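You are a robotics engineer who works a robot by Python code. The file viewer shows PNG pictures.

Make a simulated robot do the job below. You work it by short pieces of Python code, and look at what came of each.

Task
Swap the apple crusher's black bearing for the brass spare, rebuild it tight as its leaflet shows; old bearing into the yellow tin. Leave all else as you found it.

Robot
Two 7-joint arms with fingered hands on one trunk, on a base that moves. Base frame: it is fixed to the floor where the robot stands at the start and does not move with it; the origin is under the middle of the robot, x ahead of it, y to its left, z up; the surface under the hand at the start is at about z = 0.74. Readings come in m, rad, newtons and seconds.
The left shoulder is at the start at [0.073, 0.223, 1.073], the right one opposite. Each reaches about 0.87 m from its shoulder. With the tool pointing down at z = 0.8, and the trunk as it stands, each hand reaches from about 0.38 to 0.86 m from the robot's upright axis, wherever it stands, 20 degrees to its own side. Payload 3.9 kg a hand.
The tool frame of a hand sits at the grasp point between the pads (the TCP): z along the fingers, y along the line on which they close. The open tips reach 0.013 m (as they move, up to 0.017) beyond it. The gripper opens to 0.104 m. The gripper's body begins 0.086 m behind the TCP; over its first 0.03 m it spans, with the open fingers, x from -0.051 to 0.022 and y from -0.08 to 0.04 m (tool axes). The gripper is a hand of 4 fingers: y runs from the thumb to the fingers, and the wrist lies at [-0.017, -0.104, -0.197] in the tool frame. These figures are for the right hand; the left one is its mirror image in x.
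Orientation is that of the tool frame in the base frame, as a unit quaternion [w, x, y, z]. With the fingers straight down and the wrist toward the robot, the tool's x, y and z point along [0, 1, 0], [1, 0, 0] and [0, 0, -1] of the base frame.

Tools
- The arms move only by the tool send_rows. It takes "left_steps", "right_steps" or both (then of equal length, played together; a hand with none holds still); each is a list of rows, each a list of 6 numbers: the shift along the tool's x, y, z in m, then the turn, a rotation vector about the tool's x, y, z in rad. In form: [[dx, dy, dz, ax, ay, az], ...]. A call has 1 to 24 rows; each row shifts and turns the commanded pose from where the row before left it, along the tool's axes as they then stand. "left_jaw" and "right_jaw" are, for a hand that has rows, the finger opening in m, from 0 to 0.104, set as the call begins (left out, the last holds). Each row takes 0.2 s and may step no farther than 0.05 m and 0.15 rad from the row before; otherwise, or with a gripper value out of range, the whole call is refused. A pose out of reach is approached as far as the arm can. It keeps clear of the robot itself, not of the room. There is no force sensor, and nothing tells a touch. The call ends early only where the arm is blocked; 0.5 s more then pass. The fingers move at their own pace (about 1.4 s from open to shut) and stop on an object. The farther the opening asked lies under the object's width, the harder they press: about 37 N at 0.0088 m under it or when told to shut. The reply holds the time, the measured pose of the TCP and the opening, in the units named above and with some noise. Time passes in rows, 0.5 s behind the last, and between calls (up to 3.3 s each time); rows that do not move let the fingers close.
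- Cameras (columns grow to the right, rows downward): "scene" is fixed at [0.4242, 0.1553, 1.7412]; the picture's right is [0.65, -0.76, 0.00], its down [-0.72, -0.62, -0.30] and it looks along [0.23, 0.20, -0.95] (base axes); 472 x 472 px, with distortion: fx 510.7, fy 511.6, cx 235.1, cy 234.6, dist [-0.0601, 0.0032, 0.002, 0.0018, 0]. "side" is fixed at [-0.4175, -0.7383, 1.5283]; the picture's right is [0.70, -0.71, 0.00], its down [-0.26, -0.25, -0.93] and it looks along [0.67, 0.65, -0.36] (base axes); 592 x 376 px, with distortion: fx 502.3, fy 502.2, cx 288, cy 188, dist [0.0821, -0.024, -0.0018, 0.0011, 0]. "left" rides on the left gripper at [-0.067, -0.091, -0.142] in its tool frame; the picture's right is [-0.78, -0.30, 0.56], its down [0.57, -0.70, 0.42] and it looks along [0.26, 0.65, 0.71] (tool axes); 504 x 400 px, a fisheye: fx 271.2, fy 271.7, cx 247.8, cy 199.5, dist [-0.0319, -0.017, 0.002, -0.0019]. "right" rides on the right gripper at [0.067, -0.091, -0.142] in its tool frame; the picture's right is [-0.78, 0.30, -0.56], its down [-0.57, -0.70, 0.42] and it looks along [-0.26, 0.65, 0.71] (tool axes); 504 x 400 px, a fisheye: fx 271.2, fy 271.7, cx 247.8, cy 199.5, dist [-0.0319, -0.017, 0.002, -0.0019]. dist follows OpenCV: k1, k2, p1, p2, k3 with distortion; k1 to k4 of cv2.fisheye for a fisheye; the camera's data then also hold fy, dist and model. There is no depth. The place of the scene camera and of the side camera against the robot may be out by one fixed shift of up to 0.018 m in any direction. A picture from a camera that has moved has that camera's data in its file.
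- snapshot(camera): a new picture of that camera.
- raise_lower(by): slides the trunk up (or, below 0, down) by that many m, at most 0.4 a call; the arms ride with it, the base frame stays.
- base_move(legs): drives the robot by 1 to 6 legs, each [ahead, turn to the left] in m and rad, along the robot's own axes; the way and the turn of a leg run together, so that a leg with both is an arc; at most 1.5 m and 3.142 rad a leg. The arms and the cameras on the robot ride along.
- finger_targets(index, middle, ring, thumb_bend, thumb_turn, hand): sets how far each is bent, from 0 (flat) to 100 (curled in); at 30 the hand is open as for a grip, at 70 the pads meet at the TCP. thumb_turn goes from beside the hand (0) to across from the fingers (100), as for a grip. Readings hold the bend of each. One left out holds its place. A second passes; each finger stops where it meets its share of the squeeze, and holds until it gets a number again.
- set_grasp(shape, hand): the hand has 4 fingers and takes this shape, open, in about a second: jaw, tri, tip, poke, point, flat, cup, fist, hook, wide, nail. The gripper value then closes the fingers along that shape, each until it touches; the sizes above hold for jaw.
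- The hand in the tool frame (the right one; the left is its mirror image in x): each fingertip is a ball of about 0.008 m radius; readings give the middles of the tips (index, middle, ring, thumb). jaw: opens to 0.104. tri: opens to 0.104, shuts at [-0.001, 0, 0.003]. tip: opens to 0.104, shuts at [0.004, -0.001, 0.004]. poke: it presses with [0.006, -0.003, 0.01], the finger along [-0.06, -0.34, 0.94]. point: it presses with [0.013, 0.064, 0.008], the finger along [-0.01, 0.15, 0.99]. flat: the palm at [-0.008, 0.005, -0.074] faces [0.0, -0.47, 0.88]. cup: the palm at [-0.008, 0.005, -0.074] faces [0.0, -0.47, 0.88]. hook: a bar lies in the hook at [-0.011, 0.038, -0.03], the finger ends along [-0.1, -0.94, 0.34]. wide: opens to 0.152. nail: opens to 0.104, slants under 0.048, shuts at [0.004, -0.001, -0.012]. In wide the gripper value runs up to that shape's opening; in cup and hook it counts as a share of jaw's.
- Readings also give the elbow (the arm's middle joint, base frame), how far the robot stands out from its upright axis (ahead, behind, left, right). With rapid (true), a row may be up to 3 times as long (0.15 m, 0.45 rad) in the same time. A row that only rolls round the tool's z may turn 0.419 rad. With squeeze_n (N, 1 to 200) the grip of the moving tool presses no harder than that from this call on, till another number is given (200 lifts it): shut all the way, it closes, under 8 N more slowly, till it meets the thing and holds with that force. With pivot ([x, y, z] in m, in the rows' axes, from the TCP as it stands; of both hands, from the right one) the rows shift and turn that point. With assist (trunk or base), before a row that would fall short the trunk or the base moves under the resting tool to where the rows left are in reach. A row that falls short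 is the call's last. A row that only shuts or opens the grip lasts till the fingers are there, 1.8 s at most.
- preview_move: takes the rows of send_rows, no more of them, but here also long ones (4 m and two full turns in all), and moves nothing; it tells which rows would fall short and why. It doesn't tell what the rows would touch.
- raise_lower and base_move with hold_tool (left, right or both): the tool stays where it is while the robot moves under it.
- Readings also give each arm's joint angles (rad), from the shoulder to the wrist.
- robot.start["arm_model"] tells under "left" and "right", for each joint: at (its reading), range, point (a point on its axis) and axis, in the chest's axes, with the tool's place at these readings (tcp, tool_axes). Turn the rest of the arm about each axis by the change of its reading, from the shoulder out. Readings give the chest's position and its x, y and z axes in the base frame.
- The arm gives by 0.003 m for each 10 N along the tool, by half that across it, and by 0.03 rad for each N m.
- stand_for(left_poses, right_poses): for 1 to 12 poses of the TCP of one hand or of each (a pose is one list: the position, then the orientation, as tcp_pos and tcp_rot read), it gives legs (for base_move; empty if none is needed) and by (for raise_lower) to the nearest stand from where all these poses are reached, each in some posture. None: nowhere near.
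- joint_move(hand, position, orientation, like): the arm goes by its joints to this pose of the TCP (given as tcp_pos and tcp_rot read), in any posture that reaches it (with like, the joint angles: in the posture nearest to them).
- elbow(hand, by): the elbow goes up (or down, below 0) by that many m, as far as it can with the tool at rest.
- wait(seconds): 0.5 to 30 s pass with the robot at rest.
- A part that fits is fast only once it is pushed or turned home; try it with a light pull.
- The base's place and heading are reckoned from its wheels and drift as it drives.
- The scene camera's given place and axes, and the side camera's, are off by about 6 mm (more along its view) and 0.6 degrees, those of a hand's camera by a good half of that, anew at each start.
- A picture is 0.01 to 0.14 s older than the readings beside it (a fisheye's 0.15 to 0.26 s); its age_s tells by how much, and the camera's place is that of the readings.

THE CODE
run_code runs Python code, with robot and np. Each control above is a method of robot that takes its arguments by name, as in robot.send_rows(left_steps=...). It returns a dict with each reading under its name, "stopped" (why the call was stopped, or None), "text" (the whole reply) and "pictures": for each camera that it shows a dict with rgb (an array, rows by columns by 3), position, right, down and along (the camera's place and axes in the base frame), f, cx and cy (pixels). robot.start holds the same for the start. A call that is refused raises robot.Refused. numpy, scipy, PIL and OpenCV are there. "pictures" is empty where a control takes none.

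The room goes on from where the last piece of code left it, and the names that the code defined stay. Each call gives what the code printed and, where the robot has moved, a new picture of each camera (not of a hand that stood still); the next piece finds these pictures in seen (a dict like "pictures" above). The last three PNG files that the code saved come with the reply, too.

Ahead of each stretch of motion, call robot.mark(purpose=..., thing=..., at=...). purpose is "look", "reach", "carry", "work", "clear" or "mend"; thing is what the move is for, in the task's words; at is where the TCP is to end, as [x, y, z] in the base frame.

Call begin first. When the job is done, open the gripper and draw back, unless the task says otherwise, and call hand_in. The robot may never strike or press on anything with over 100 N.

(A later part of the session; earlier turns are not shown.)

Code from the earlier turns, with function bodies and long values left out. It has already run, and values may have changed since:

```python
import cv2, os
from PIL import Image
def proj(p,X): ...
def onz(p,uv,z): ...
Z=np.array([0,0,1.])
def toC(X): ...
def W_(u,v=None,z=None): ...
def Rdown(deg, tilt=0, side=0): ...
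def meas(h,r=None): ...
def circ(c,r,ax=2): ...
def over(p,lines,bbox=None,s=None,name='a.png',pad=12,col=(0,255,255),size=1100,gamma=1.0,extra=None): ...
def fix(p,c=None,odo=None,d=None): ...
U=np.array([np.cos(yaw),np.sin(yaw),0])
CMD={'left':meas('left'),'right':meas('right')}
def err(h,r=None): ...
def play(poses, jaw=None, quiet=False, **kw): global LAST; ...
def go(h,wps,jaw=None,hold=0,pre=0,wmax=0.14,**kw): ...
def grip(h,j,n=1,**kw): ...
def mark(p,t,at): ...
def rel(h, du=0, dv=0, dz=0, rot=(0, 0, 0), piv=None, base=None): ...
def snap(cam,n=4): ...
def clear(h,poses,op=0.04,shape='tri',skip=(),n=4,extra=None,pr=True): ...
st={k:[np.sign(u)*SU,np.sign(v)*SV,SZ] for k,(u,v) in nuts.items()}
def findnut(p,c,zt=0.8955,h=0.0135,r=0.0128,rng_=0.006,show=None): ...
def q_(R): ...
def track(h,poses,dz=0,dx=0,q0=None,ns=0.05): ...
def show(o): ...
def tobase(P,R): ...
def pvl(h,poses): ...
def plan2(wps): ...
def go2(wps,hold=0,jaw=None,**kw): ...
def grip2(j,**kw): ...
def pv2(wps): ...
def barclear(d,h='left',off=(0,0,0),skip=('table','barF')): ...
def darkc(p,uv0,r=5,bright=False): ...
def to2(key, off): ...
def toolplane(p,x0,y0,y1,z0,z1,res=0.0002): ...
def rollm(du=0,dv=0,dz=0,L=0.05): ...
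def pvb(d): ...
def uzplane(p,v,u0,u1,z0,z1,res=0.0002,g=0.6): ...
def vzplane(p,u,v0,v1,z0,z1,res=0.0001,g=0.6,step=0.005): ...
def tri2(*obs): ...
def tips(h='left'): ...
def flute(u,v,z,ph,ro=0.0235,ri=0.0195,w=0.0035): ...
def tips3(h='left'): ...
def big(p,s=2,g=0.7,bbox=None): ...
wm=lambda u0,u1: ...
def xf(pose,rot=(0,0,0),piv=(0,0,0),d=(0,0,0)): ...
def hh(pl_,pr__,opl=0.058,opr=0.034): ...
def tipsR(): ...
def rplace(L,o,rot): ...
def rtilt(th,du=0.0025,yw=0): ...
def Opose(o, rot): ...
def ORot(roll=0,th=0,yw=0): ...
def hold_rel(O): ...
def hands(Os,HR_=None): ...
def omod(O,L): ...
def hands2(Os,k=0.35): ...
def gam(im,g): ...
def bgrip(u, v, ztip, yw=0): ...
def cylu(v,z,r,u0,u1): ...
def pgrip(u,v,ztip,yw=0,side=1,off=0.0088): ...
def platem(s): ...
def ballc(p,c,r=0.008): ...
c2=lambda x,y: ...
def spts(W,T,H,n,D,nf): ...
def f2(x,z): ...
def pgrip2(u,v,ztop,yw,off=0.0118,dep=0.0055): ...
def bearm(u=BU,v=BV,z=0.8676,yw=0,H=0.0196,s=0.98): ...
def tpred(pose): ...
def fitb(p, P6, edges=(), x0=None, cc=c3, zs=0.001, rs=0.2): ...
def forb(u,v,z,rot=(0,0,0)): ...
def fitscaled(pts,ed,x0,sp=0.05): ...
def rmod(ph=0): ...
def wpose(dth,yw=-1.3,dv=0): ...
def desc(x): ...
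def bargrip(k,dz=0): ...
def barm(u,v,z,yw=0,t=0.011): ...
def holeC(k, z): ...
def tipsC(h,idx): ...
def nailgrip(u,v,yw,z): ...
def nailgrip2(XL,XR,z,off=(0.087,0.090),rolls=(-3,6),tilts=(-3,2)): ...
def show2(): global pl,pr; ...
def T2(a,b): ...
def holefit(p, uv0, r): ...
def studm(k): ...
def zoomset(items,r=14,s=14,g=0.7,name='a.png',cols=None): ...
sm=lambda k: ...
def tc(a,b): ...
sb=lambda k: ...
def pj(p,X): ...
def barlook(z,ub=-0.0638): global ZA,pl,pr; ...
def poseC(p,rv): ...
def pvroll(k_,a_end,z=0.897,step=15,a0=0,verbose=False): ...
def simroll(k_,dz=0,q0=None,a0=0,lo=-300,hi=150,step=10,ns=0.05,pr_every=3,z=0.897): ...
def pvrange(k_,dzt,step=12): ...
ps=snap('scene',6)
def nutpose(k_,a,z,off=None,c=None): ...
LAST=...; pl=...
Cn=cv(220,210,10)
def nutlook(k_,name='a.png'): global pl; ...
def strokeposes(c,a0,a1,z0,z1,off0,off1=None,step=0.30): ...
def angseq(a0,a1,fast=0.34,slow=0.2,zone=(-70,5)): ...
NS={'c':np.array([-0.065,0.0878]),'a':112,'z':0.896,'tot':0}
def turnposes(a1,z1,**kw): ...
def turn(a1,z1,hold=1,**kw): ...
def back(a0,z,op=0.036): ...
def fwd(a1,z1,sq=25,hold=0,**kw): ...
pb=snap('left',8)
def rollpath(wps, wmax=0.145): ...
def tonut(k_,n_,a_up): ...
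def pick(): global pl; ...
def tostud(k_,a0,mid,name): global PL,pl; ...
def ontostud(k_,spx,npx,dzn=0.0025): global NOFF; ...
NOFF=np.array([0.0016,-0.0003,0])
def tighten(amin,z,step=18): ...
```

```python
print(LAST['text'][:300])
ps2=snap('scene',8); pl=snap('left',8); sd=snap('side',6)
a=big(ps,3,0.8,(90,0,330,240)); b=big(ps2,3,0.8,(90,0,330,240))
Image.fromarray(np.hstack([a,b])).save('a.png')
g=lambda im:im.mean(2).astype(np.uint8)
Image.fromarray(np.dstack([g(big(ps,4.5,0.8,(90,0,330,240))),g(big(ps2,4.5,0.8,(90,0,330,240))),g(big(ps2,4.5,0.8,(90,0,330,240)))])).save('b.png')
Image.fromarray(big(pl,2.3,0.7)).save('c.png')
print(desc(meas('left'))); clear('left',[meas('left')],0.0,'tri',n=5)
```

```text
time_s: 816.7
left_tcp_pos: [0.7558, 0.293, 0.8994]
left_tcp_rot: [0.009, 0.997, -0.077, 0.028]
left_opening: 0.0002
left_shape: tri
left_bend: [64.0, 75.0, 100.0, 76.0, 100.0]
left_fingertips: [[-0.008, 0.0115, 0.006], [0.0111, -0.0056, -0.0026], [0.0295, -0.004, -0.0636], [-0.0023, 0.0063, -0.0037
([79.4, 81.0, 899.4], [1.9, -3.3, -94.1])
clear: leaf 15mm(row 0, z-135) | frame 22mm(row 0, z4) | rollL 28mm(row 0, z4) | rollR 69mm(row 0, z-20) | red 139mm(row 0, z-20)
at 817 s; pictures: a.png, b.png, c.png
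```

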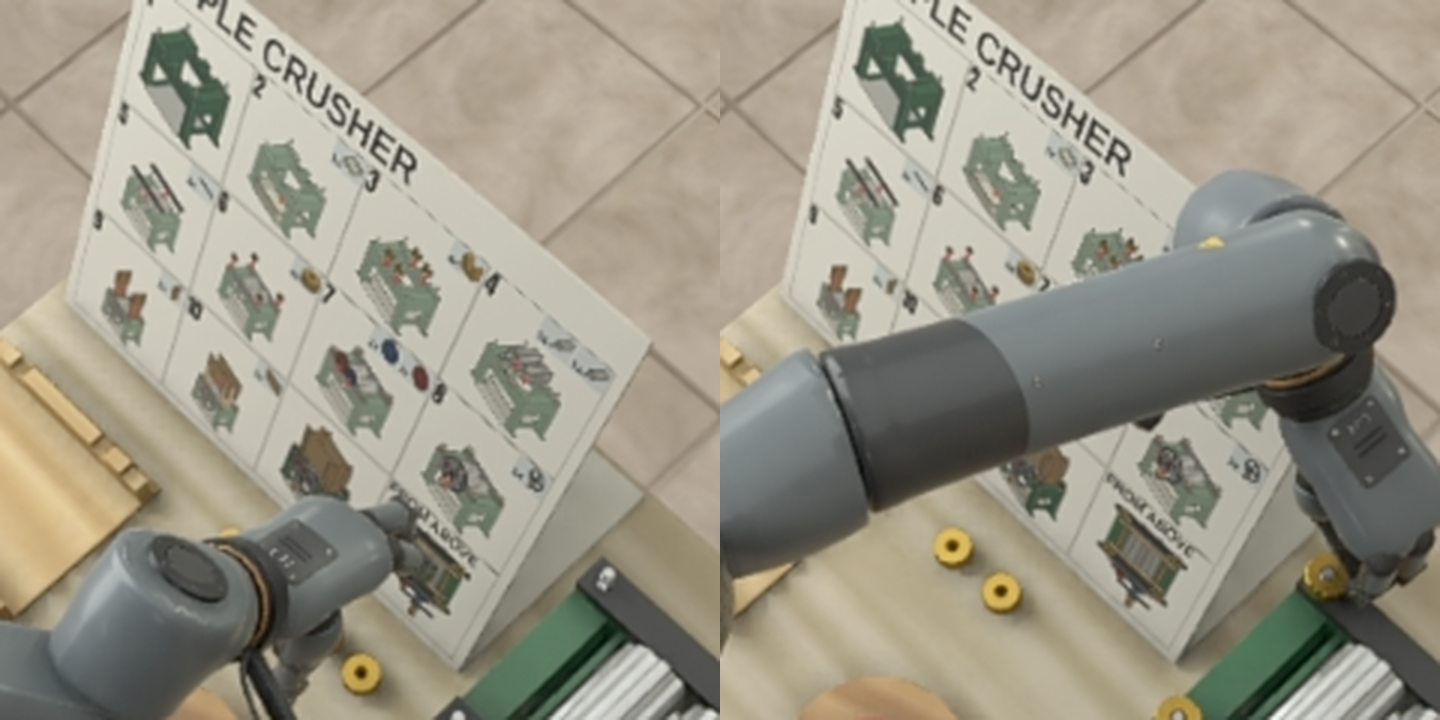

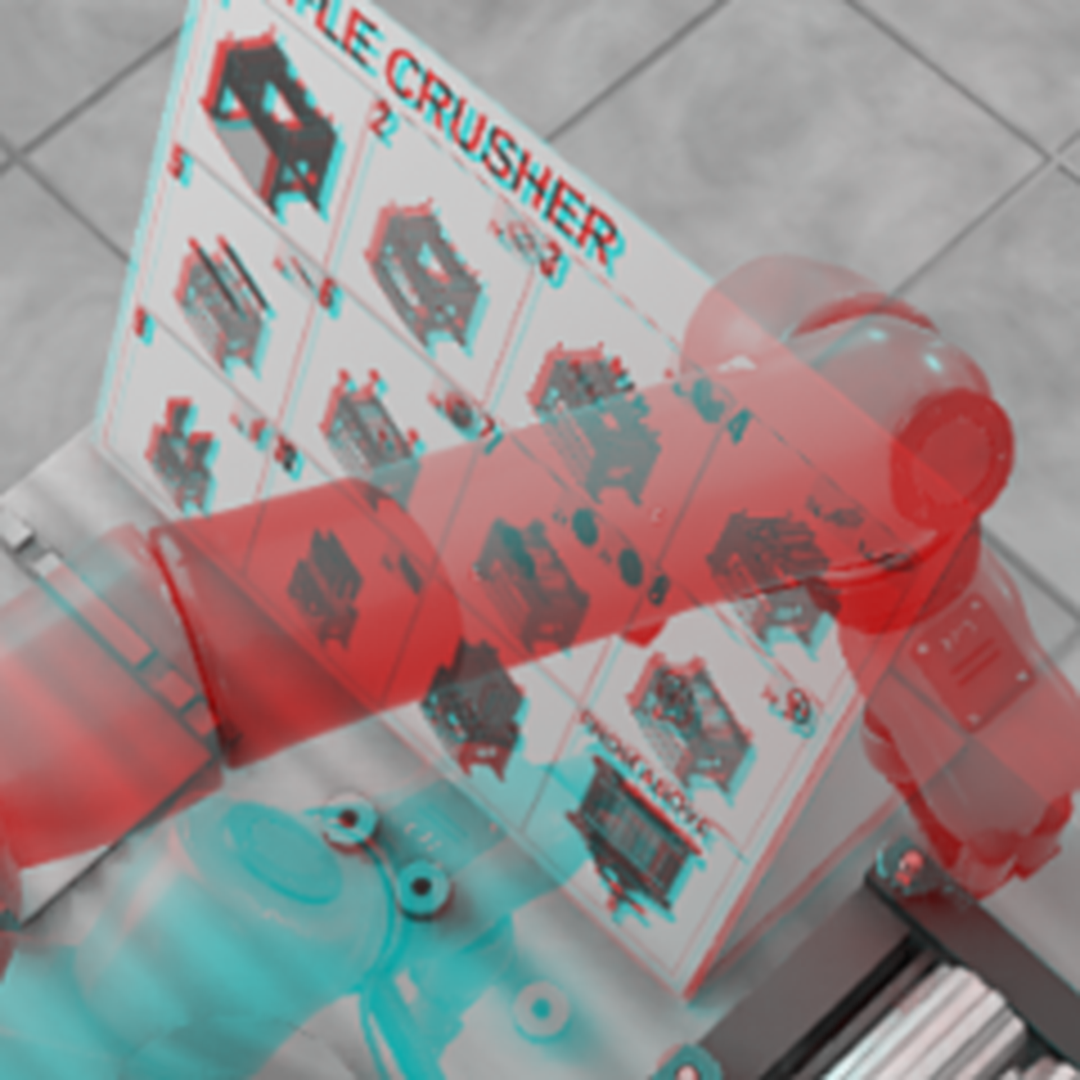

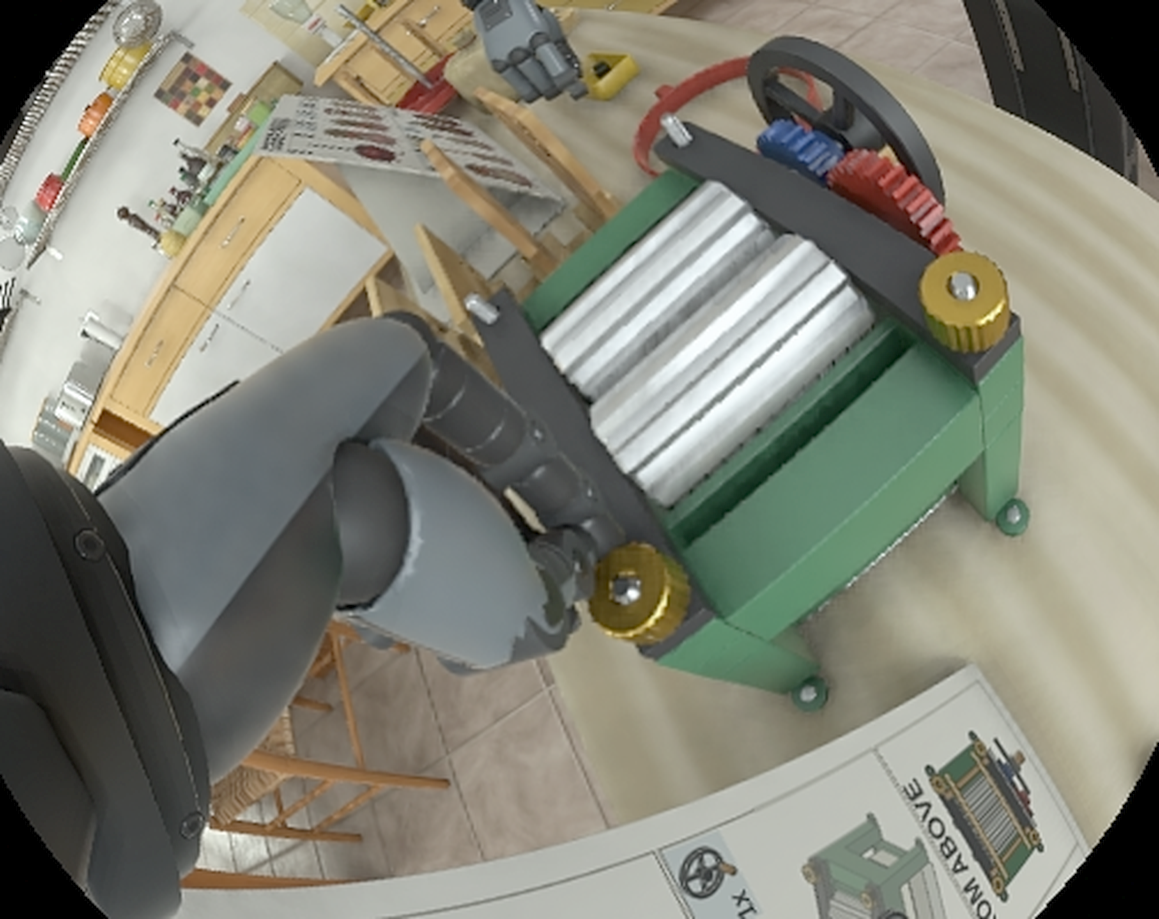

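```python
pl=snap('left',12)
ZN=zoomset([(pl,np.array([*st['BL'][:2],0.892])),(pl,np.array([*st['FL'][:2],0.892]))],r=30,s=11,g=0.8,name='a.png')
ims=[]
for k_ in ['BL','FL']:
    o,s_=findnut(pl,st[k_][:2],zt=0.8955); print(k_,o,s_)
    ims.append(over(pl,circ(o,0.0128)+circ(o-[0,0,0.0135],0.0128)+circ(o+[0,0,0.0025],0.003),bbox=tuple(int(x) for x in np.r_[pj(pl,np.array([*st[k_][:2],0.892])).round()-30,pj(pl,np.array([*st[k_][:2],0.892])).round()+30]),s=11,gamma=0.8,name=None))
Image.fromarray(np.hstack(ims)).save('b.png')
```

```text
BL [0.0699 0.0888 0.8955] 0.6078819632530212
FL [-0.0594  0.088   0.8955] 0.6397325396537781
at 817 s; pictures: a.png, b.png
```

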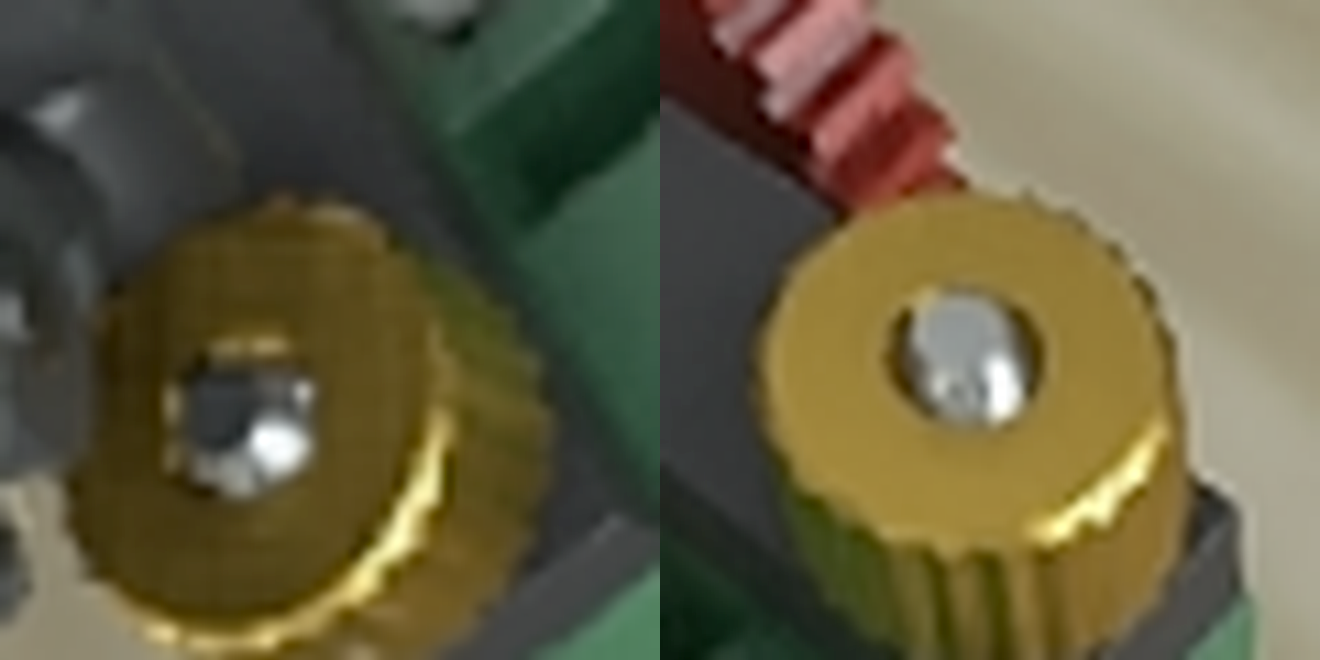

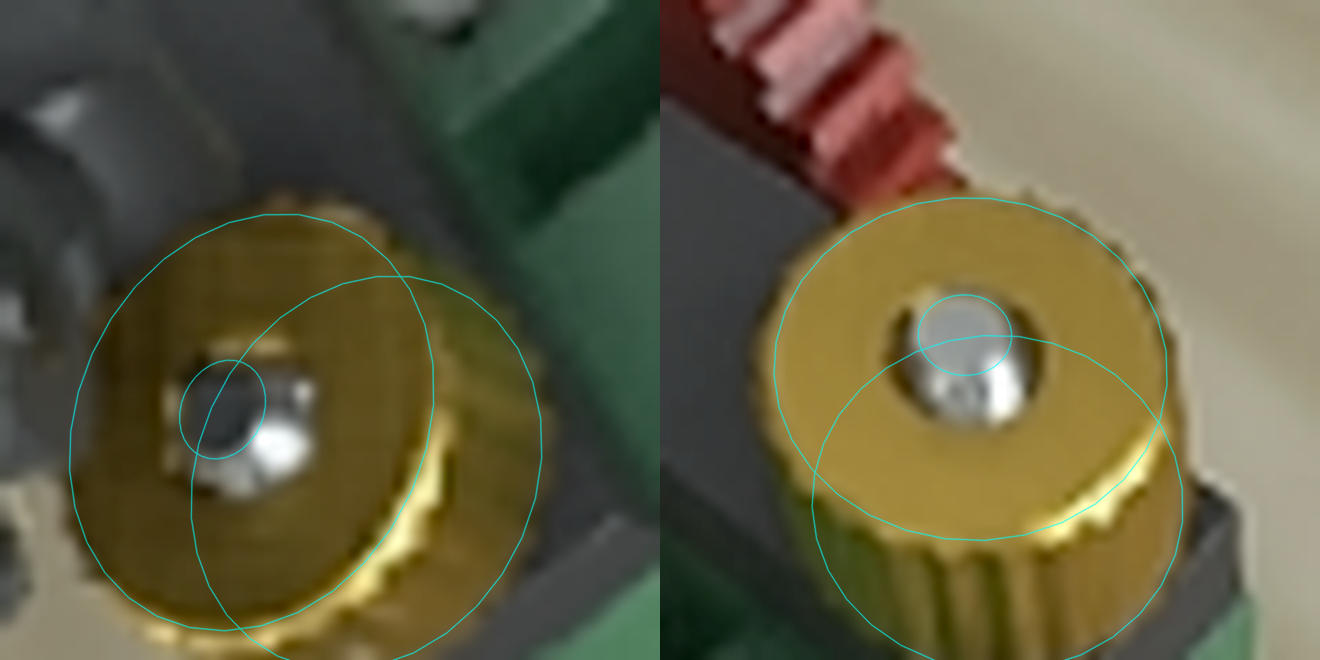

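```python
r=robot.snapshot(camera='left'); print([k for k in r if k!='pictures'][:30]); print(r['text'][:900])
print(toC(pl['raw'][0]),toC(pl['position']))
```

```text
['stopped', 'text', 'taken']
taken
[0.0102 0.1778 1.0359] [0.0106 0.1785 1.0366]
at 817 s; pictures: none, as the robot has not moved
```

```python
mark('mend','thumb nut (back left)',W_((*st['BL'][:2],0.896)))
P,R=CMD['left']; NS['a']=-90
go('left',[(P+0.003*U+0.008*Z,R,0.05,0.003),(W_((0.078,0.083,0.918)),Rdown(-85),0.06,0)])
T=nutpose(None,-45,0.896,NOFF,NS['c'])
go('left',[(*xf(T,d=(0,0,0.020)),0.06,0.005),(*T,0.04,0)],jaw=0.038,hold=1); NS['a']=-45
pl=snap('left',12)
Image.fromarray(np.hstack([big(p,11,0.6,(230,226,286,282)) for p in (pb,pl)])).save('b.png')
Image.fromarray(big(pl,2.3,0.7)).save('c.png')
```

```text
left t=818.6 C=[ 79.4  84.2 916.2] roll=-85.1 err mm=[ 1.4  1.2 -1.8] deg=[-0.   0.1 -0.1] open=0.0002 q=[ 1.48  1.   -1.47  1.26  2.37 -1.18 -1.27] 
left t=820.4 C=[ 62.2  86.9 893.9] roll=-45.2 err mm=[ 1.4  0.3 -2.1] deg=[ 0.2 -0.2 -0.2] open=0.0368 q=[ 1.66  1.24 -1.85  1.78  2.02 -0.52 -0.34]
at 820 s; pictures: scene, left, side, b.png, c.png
```

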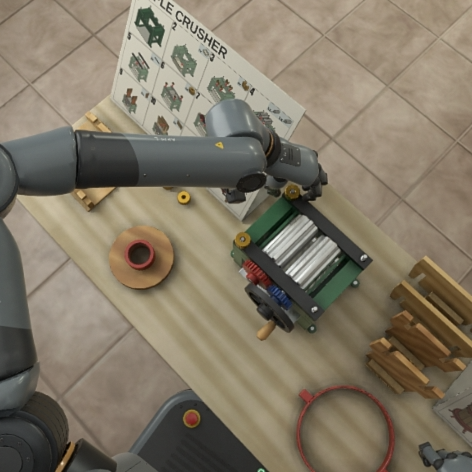

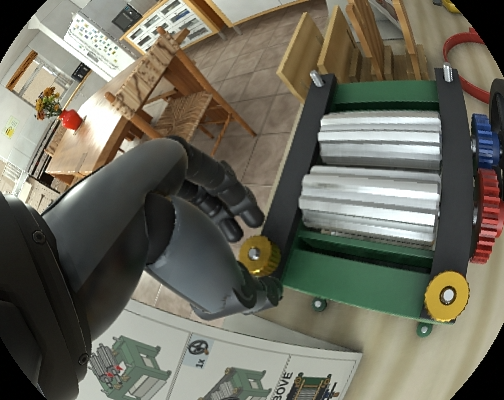

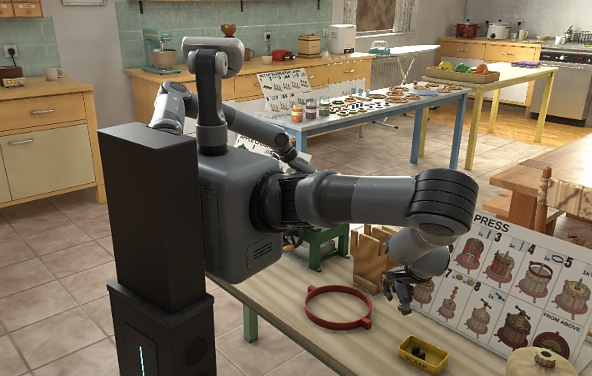

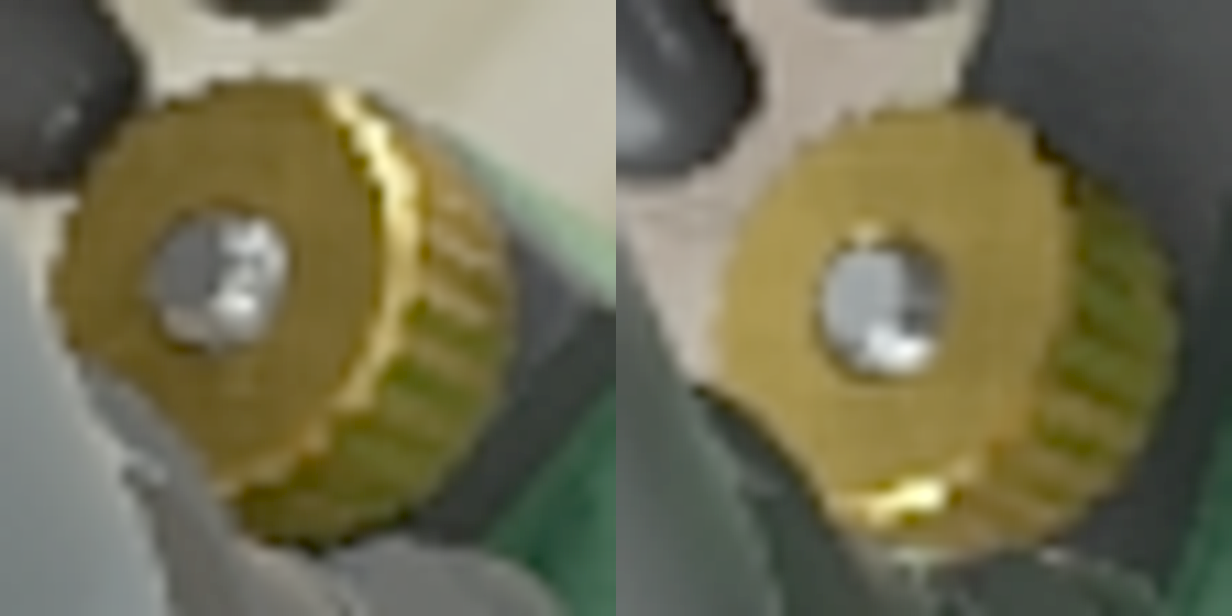

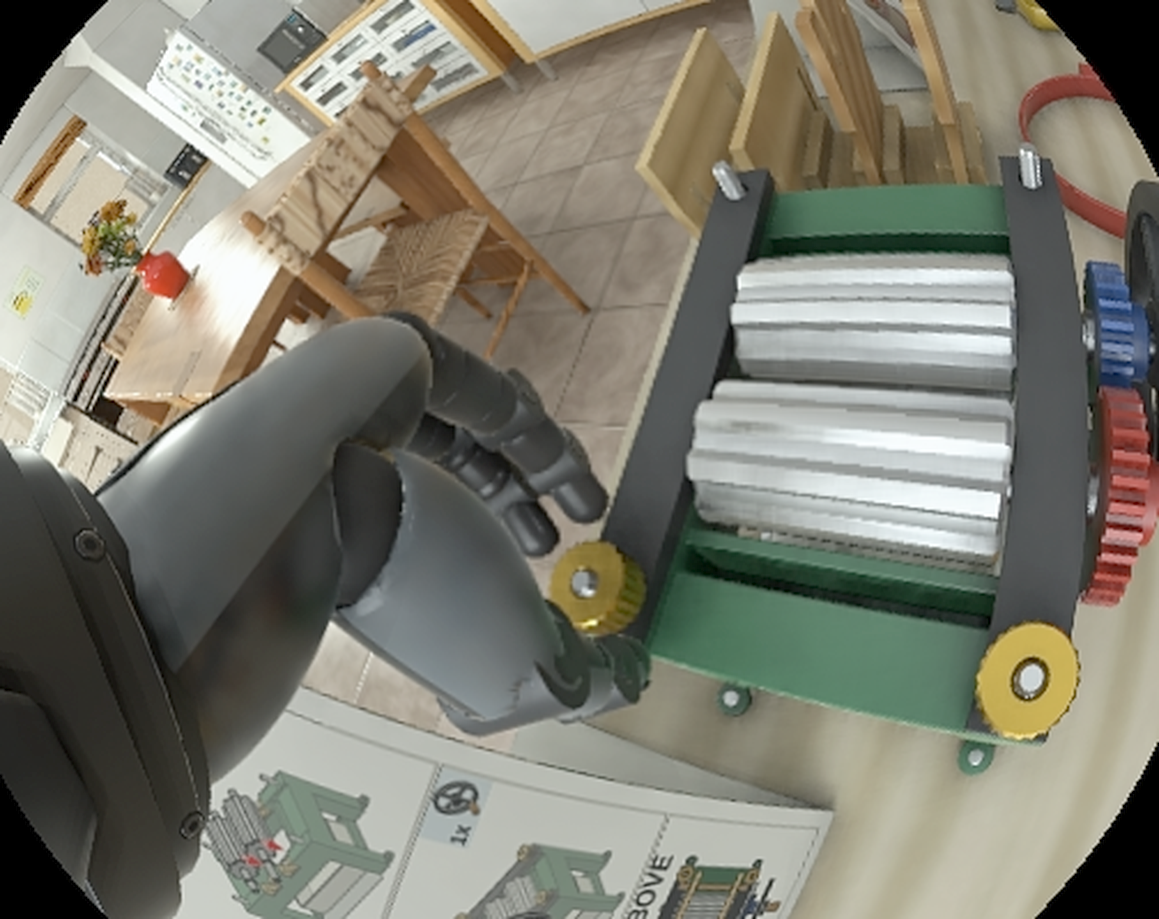

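```python
mark('work','thumb nut (back left)',W_((*st['BL'][:2],0.895)))
T=rel('left',0,0,-1.0); play({'left':[T]*4},{'left':0.0},squeeze_n=35); print(LAST['left_fingertips'])
NS['tot']=0; NS['z']=0.895
ims=[big(snap('left',6),8,0.6,(232,228,284,280))]
done=tighten(-97,0.895,step=12)
ims.append(big(snap('left',6),8,0.6,(232,228,284,280))); Image.fromarray(np.hstack(ims)).save('a.png')
```

```text
left t=821.8 C=[ 62.1  86.2 893.3] roll=-45.2 err mm=[ 1.2 -0.5 -1.7] deg=[ 0.  -0.1 -0.2] open=0.0173 q=[ 1.66  1.24 -1.85  1.78  2.02 -0.52 -0.34] 
[[-0.0077, 0.0169, 0.0041], [0.0101, 0.0155, 0.004], [0.03, -0.0073, -0.0576], [0.002, -0.0174, 0.0026]]
start thumb x 0.0020 twist -0.16
  tot 12 a -57 twist -0.28 thumb dx 1.7 err [ 1.9 -0.1 -1.4] open 0.0162 [-0.0077, 0.0169, 0.0041] [0.0101, 0.0155, 0.004]
  tot 22 a -67 twist 0.01 thumb dx 1.6 err [ 2.8  1.3 -1.5] open 0.0140 [-0.0077, 0.0169, 0.0041] [0.0101, 0.0155, 0.004]
  tot 32 a -77 twist -0.15 thumb dx 1.6 err [ 3.4  1.3 -1.5] open 0.0140 [-0.0077, 0.0169, 0.0041] [0.0101, 0.0155, 0.004]
  tot 42 a -87 twist -0.01 thumb dx 3.3 err [ 4.9  1.3 -1.5] open 0.0139 [-0.0077, 0.0169, 0.0041] [0.0113, 0.0151, 0.0044]
  tight
at 825 s; pictures: scene, left, side, a.png
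```

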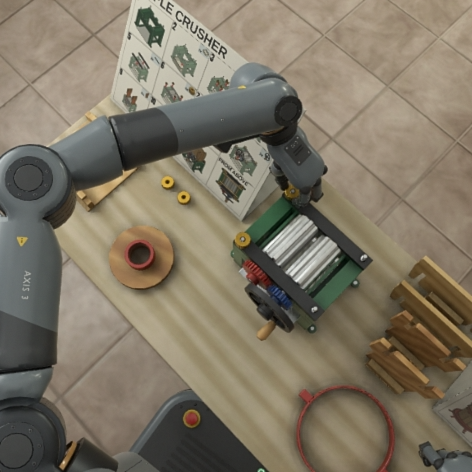

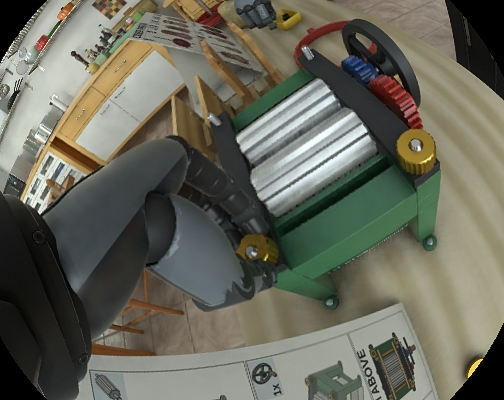

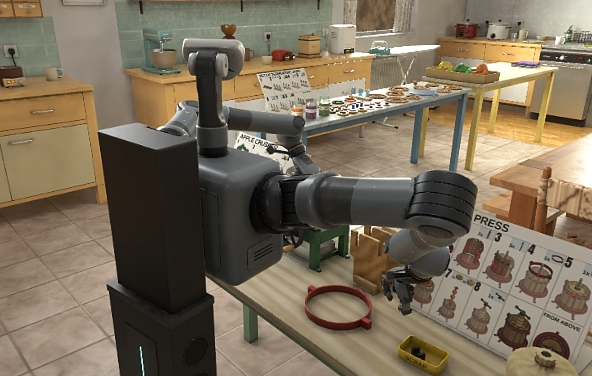

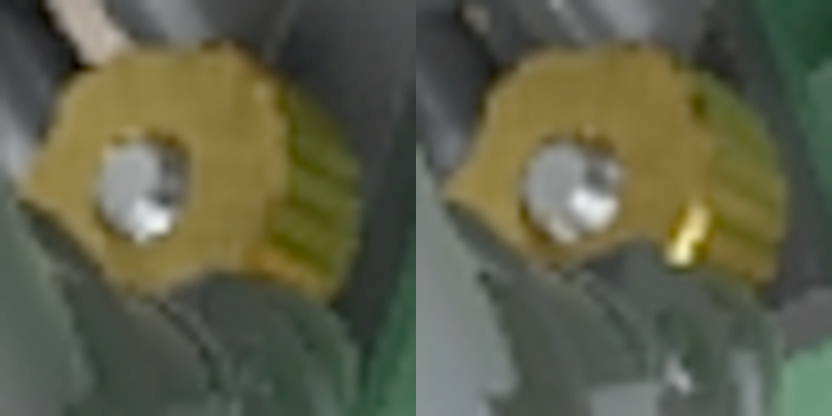

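```python
def knurl(p,npx=None,th0=-10,th1=120):
    # unwrapped side wall of the nut, in tool axes
    P,R=p['tcp']; q=fix(p)
    N_=onz(q,npx,P[2]+0.002); th=np.radians(np.linspace(th0,th1,261)); zz=np.linspace(-0.0005,-0.013,40)
    # angle 0 = tool -x, growing toward tool -y
    X=N_+0.0128*(-np.cos(th)[None,:,None]*R[:,0]-np.sin(th)[None,:,None]*R[:,1])+zz[:,None,None]*Z
    uv=proj(q,X.reshape(-1,3)).reshape(40,-1,2).astype(np.float32)
    im=cv2.remap(p['rgb'],uv[...,0],uv[...,1],cv2.INTER_CUBIC); return im
k0=snap('left',16)
ps=turnposes(NS['a']-7.5,0.895,fast=0.1); play({'left':ps+ps[-1:]}); NS['a']-=7.5; print(LAST['left_fingertips'])
k1=snap('left',16)
Image.fromarray(np.hstack([big(p,13,0.6,(236,230,284,274)) for p in (k0,k1)])).save('a.png')
```

```text
left t=826.2 C=[ 65.3  89.  893.6] roll=-94.5 err mm=[ 5.1  1.1 -1.4] deg=[-0.3 -0.3  0. ] open=0.0134 q=[ 1.46  0.99 -1.48  1.25  2.39 -1.25 -1.44] 
[[-0.0077, 0.0169, 0.0041], [0.0113, 0.0151, 0.0044], [0.0304, -0.0047, -0.0635], [-0.0006, -0.0168, 0.0031]]
at 826 s; pictures: scene, left, side, a.png
```

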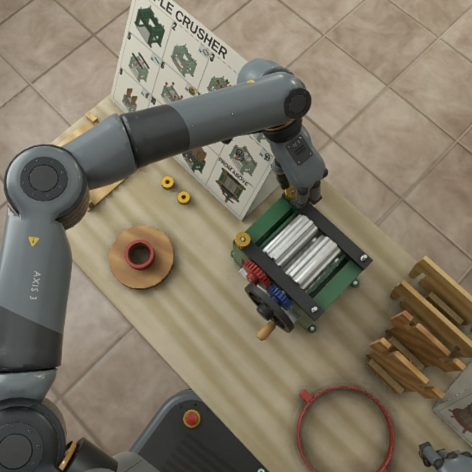

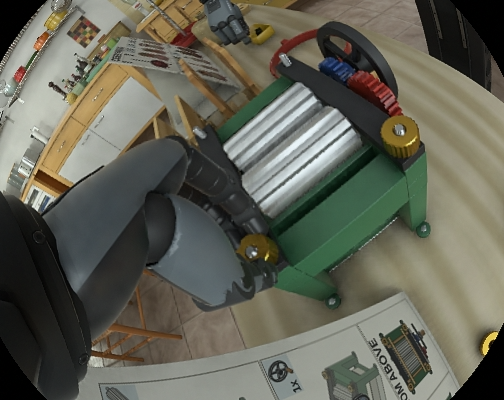

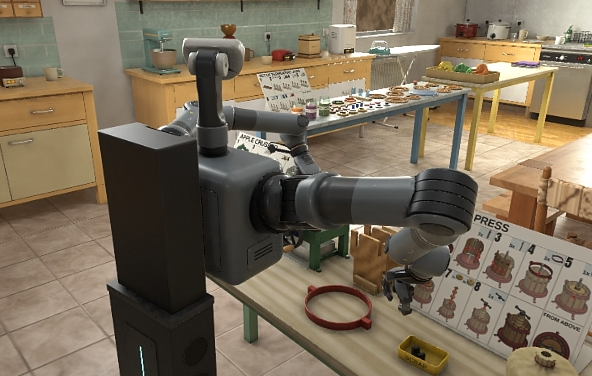

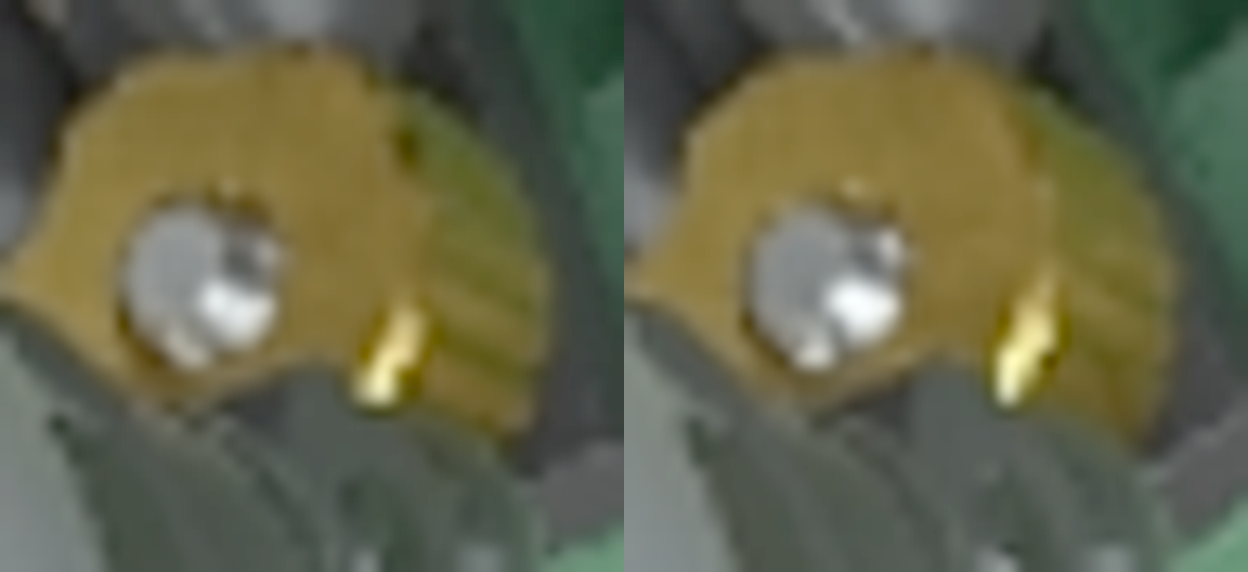

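```python
mark('clear','thumb nut (back left)',CMD['left'][0]+0.025*Z)
grip('left',0.037); kBL=snap('left',16)
p=toC(CMD['left'][0]); NPOS=np.array([-0.0580,0.2680,0.7550])
PL=rollpath([((p[0]-0.002,p[1]-0.002,0.925),NS['a'],0.1,0.01),((-0.02,0.10,0.94),-70,0.2,0.04),((-0.08,0.2,0.91),-30,0.2,0.04),((-0.068,0.266,0.84),2,0.2,0.03),(NPOS+[-0.002,0,0.035],5,0.15,0.01),(NPOS,5,0.05,0)])
print(len(PL)); o=clear('left',PL[2:],0.04,'tri'); clear('left',PL[:-3],0.04,'tri',skip=('frame',)); r=pvb({'left':PL})
ims=[]
for p_,k_ in [(pb,'FL'),(kBL,'BL'),(kBL,'FL')]:
    o,s_=findnut(p_,st[k_][:2],zt=0.8955,r=0.0131); c_=pj(p_,o).round().astype(int)
    ims.append(over(p_,circ(o,0.0131)+circ(o,0.0048)+circ(o+[0,0,0.002],0.003),bbox=(c_[0]-22,c_[1]-22,c_[0]+22,c_[1]+22),s=11,gamma=0.7,name=None))
Image.fromarray(np.hstack(ims)).save('b.png')
if r['text'].startswith('every row'):
    mark('reach','thumb nut (front right)',W_(NPOS))
    play({'left':PL},{'left':0.040}); NS['a']=5
    p0=snap('left',4); o,_=findnut(p0,(-0.056,0.2679),zt=0.756); print('nut',o,'tcp',toC(meas('left')[0]))
    if np.linalg.norm(o[:2]-toC(meas('left')[0])[:2])<0.0035: pick()
```

```text
left t=827.8 C=[ 61.1  88.4 893.1] roll=-94.6 err mm=[ 0.9  0.6 -1.9] deg=[ 0.1 -0.1 -0.1] open=0.0369 q=[ 1.46  0.99 -1.49  1.25  2.39 -1.25 -1.44] 
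19
clear: table -3mm(row 16, z4) | leaf 13mm(row 16, z-4) | rollL 39mm(row 0, z4) | disc 43mm(row 16, z-22)
clear: rollL 17mm(row 0, z4) | leaf 21mm(row 0, z3) | table 25mm(row 15, z4) | disc 51mm(row 15, z3)
19 rows: every row is in reach
left 
left t=832.0 C=[-56.8 269.1 753.5] roll=4.7 err mm=[ 1.2  1.1 -1.5] deg=[ 0.3  0.  -0.3] open=0.0389 q=[ 1.    1.6  -1.79  1.92  0.28 -0.33  1.51] 
nut [-0.057   0.2665  0.756 ] tcp [-0.0568  0.2691  0.7535]
left t=833.3 C=[-56.7 269.2 753.9] roll=4.8 err mm=[ 1.3  1.2 -1.1] deg=[ 0.4  0.1 -0.2] open=0.0184 q=[ 1.    1.6  -1.79  1.92  0.28 -0.33  1.51] 
[[-0.0074, 0.0159, 0.0041], [0.0111, 0.0129, 0.004], [0.0305, -0.0067, -0.0545], [0.0006, -0.0239, 0.0033]]
at 833 s; pictures: scene, left, side, b.png, a.png
```

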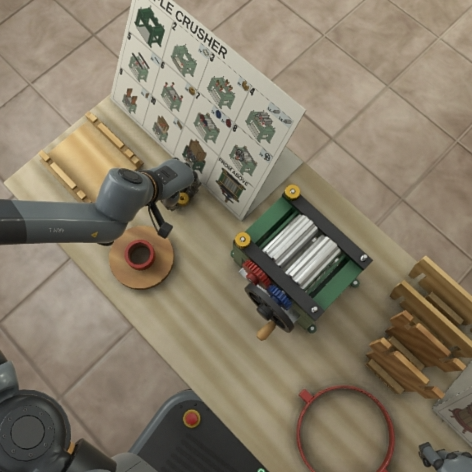

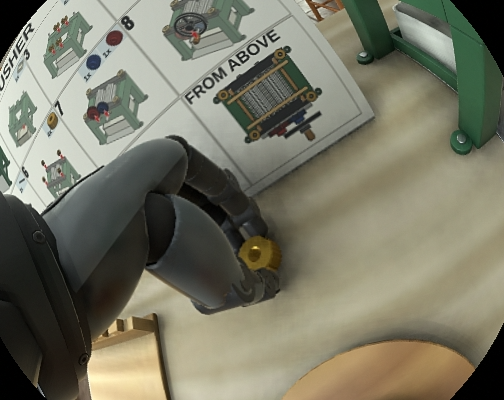

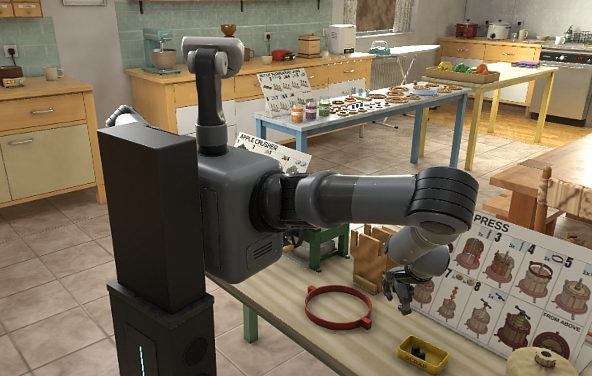

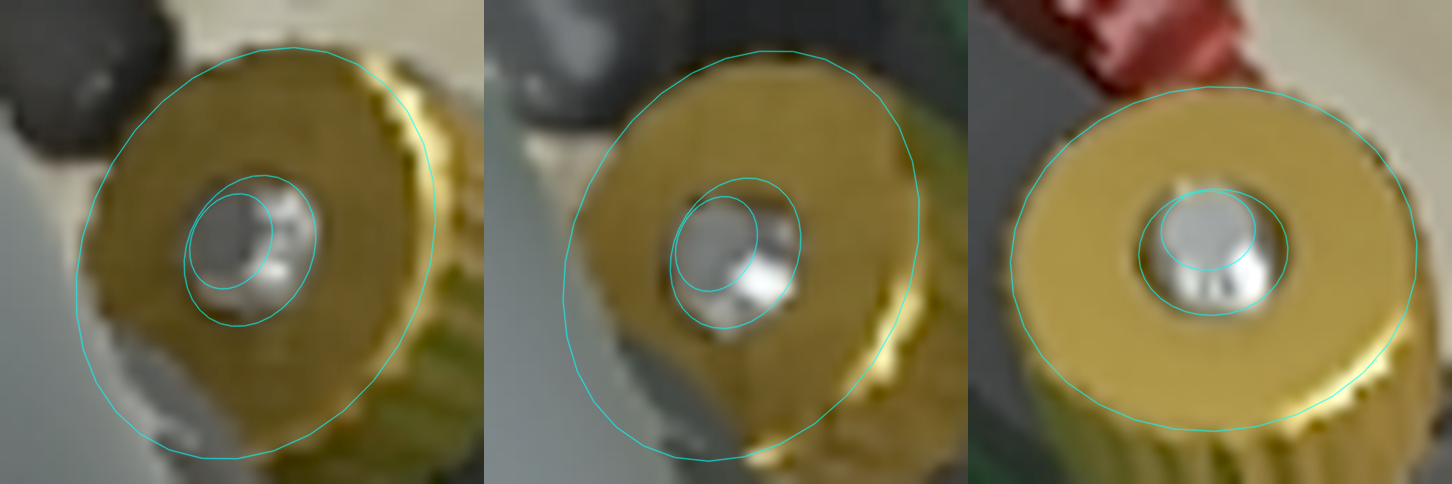

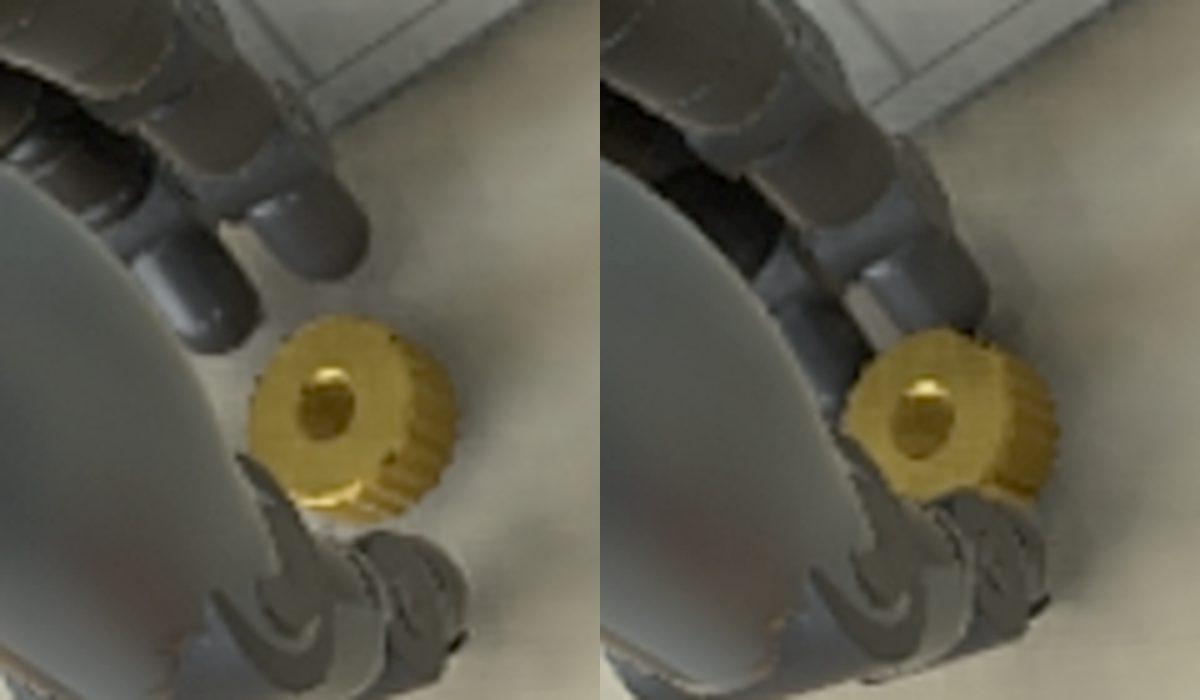

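```python
play({'left':[CMD['left']]*1},quiet=True) if LAST['left_fingertips'][3][1]<-0.03 else None
tostud('FR',98,[((-0.07,0.235,0.87),15,0.2,0.04),((-0.06,0.10,0.96),48,0.22,0.05)],'thumb nut (front right)')
```

```text
clear: table 32mm(row 0, z4) | wheel 33mm(row 12, z4) | leaf 40mm(row 0, z4) | red 46mm(row 10, z4)
15 rows: every row is in reach
left 
left t=837.3 C=[-62.7 -82.  942.7] roll=97.8 err mm=[ 1.3  1.7 -2.3] deg=[ 0.3  0.  -0.2] open=0.0166 q=[ 2.24  0.48 -1.98  1.89  2.1  -1.52  3.01] 
a.png left cv(220,210,10)
[[-0.0074, 0.0159, 0.0041], [0.0115, 0.0122, 0.0029], [0.0295, -0.0041, -0.0635], [-0.0006, -0.0193, 0.0036]]
at 837 s; pictures: scene, left, side, a.png
```

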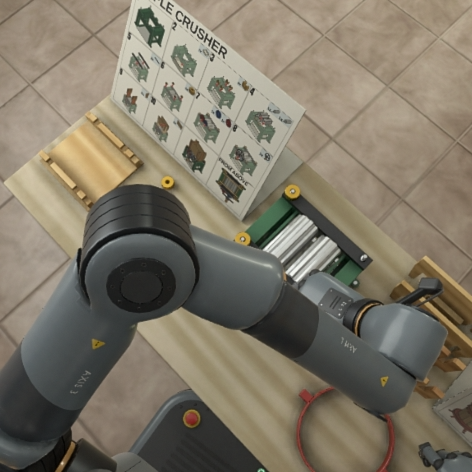

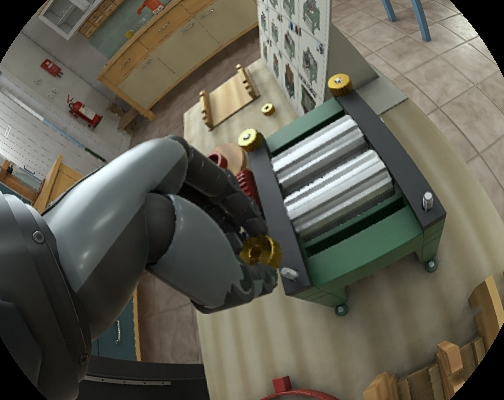

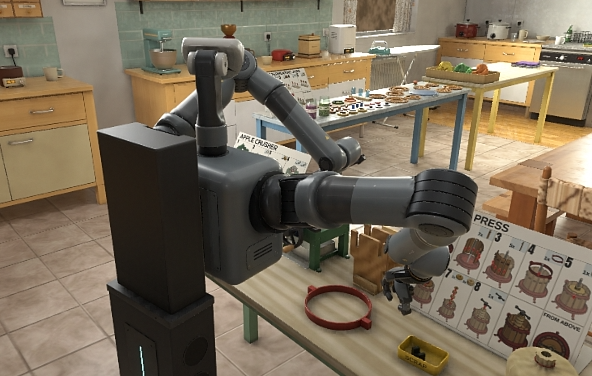

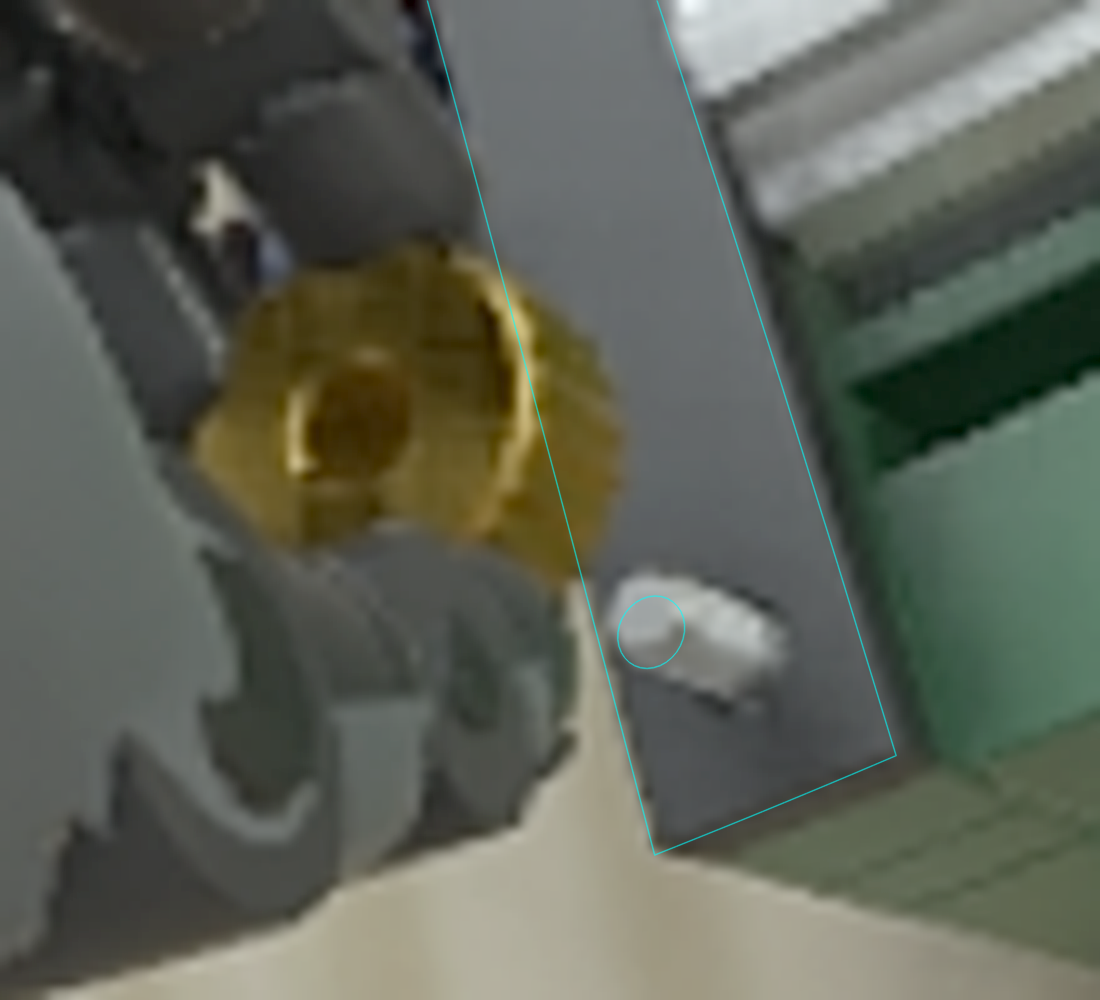

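```python
P,R=meas('left'); q=fix(pl); ims=[]
for dz in (0.0025,0.0005):
    N_=toC(onz(q,Cn(355,425),P[2]+dz)); print(dz,'tool',(R.T@(W_(N_)-P)*1000).round(1))
    ims.append(over(pl,circ(N_,0.0131)+circ(N_-[0,0,0.0135],0.0131)+circ(N_,0.0045),bbox=(232,228,290,278),s=11,gamma=0.6,name=None))
Image.fromarray(np.hstack(ims)).save('a.png')
```

```text
0.0025 tool [-2.1 -1.7 -2.5]
0.0005 tool [-1.2 -0.4 -0.5]
at 837 s; pictures: a.png
```

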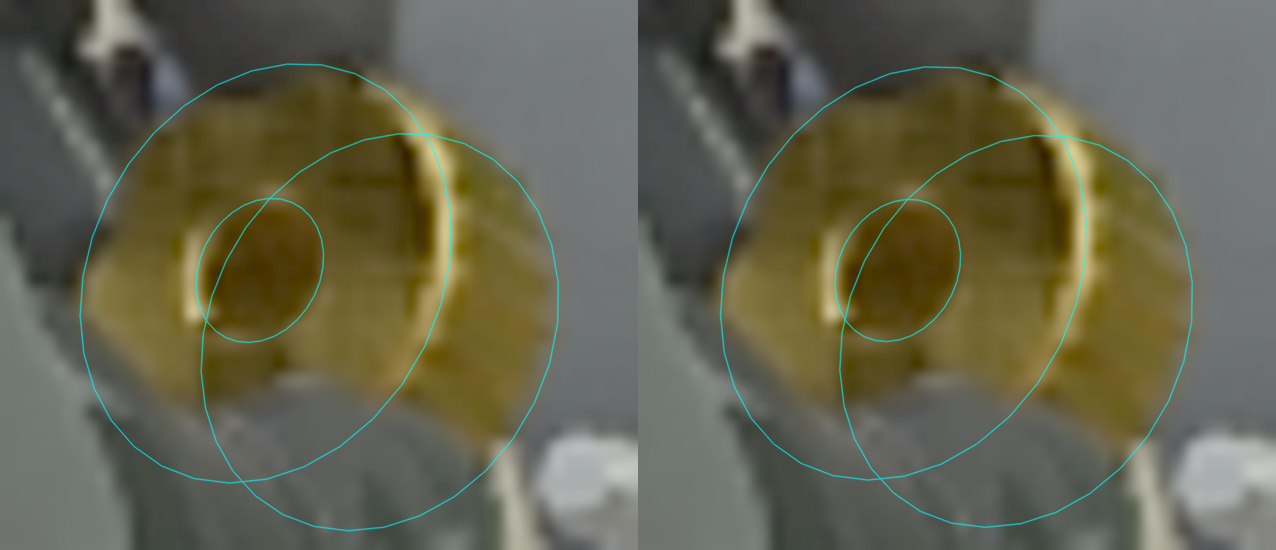

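```python
NOFF=np.array([-0.0017,-0.001,0])
ontostud('FR',(643,616),(355,425),dzn=0.0022)
```

```text
stud [-0.0645 -0.0837  0.8959] nut in tool [-2.  -1.5 -2.2] shift [-4.  -0.5]
left t=839.0 C=[-67.1 -83.6 900.9] roll=97.7 err mm=[ 0.9  0.6 -3.1] deg=[ 0.3  0.  -0.3] open=0.0161 q=[ 2.27  0.35 -2.09  1.87  2.15 -1.36  3.01] 
left t=840.2 C=[-66.3 -84.  897.1] roll=97.7 err mm=[1.7 0.1 1.4] deg=[ 0.5 -0.3 -0.3] open=0.0176 q=[ 2.27  0.34 -2.1   1.87  2.15 -1.35  3.01] 
[[-0.0084, 0.0151, 0.0028], [0.0115, 0.0122, 0.0029], [0.0295, -0.0041, -0.0635], [0.0, -0.0192, 0.0015]]
centre cmd [-0.0662 -0.0849  0.8957]
at 840 s; pictures: scene, left, side, a.png
```

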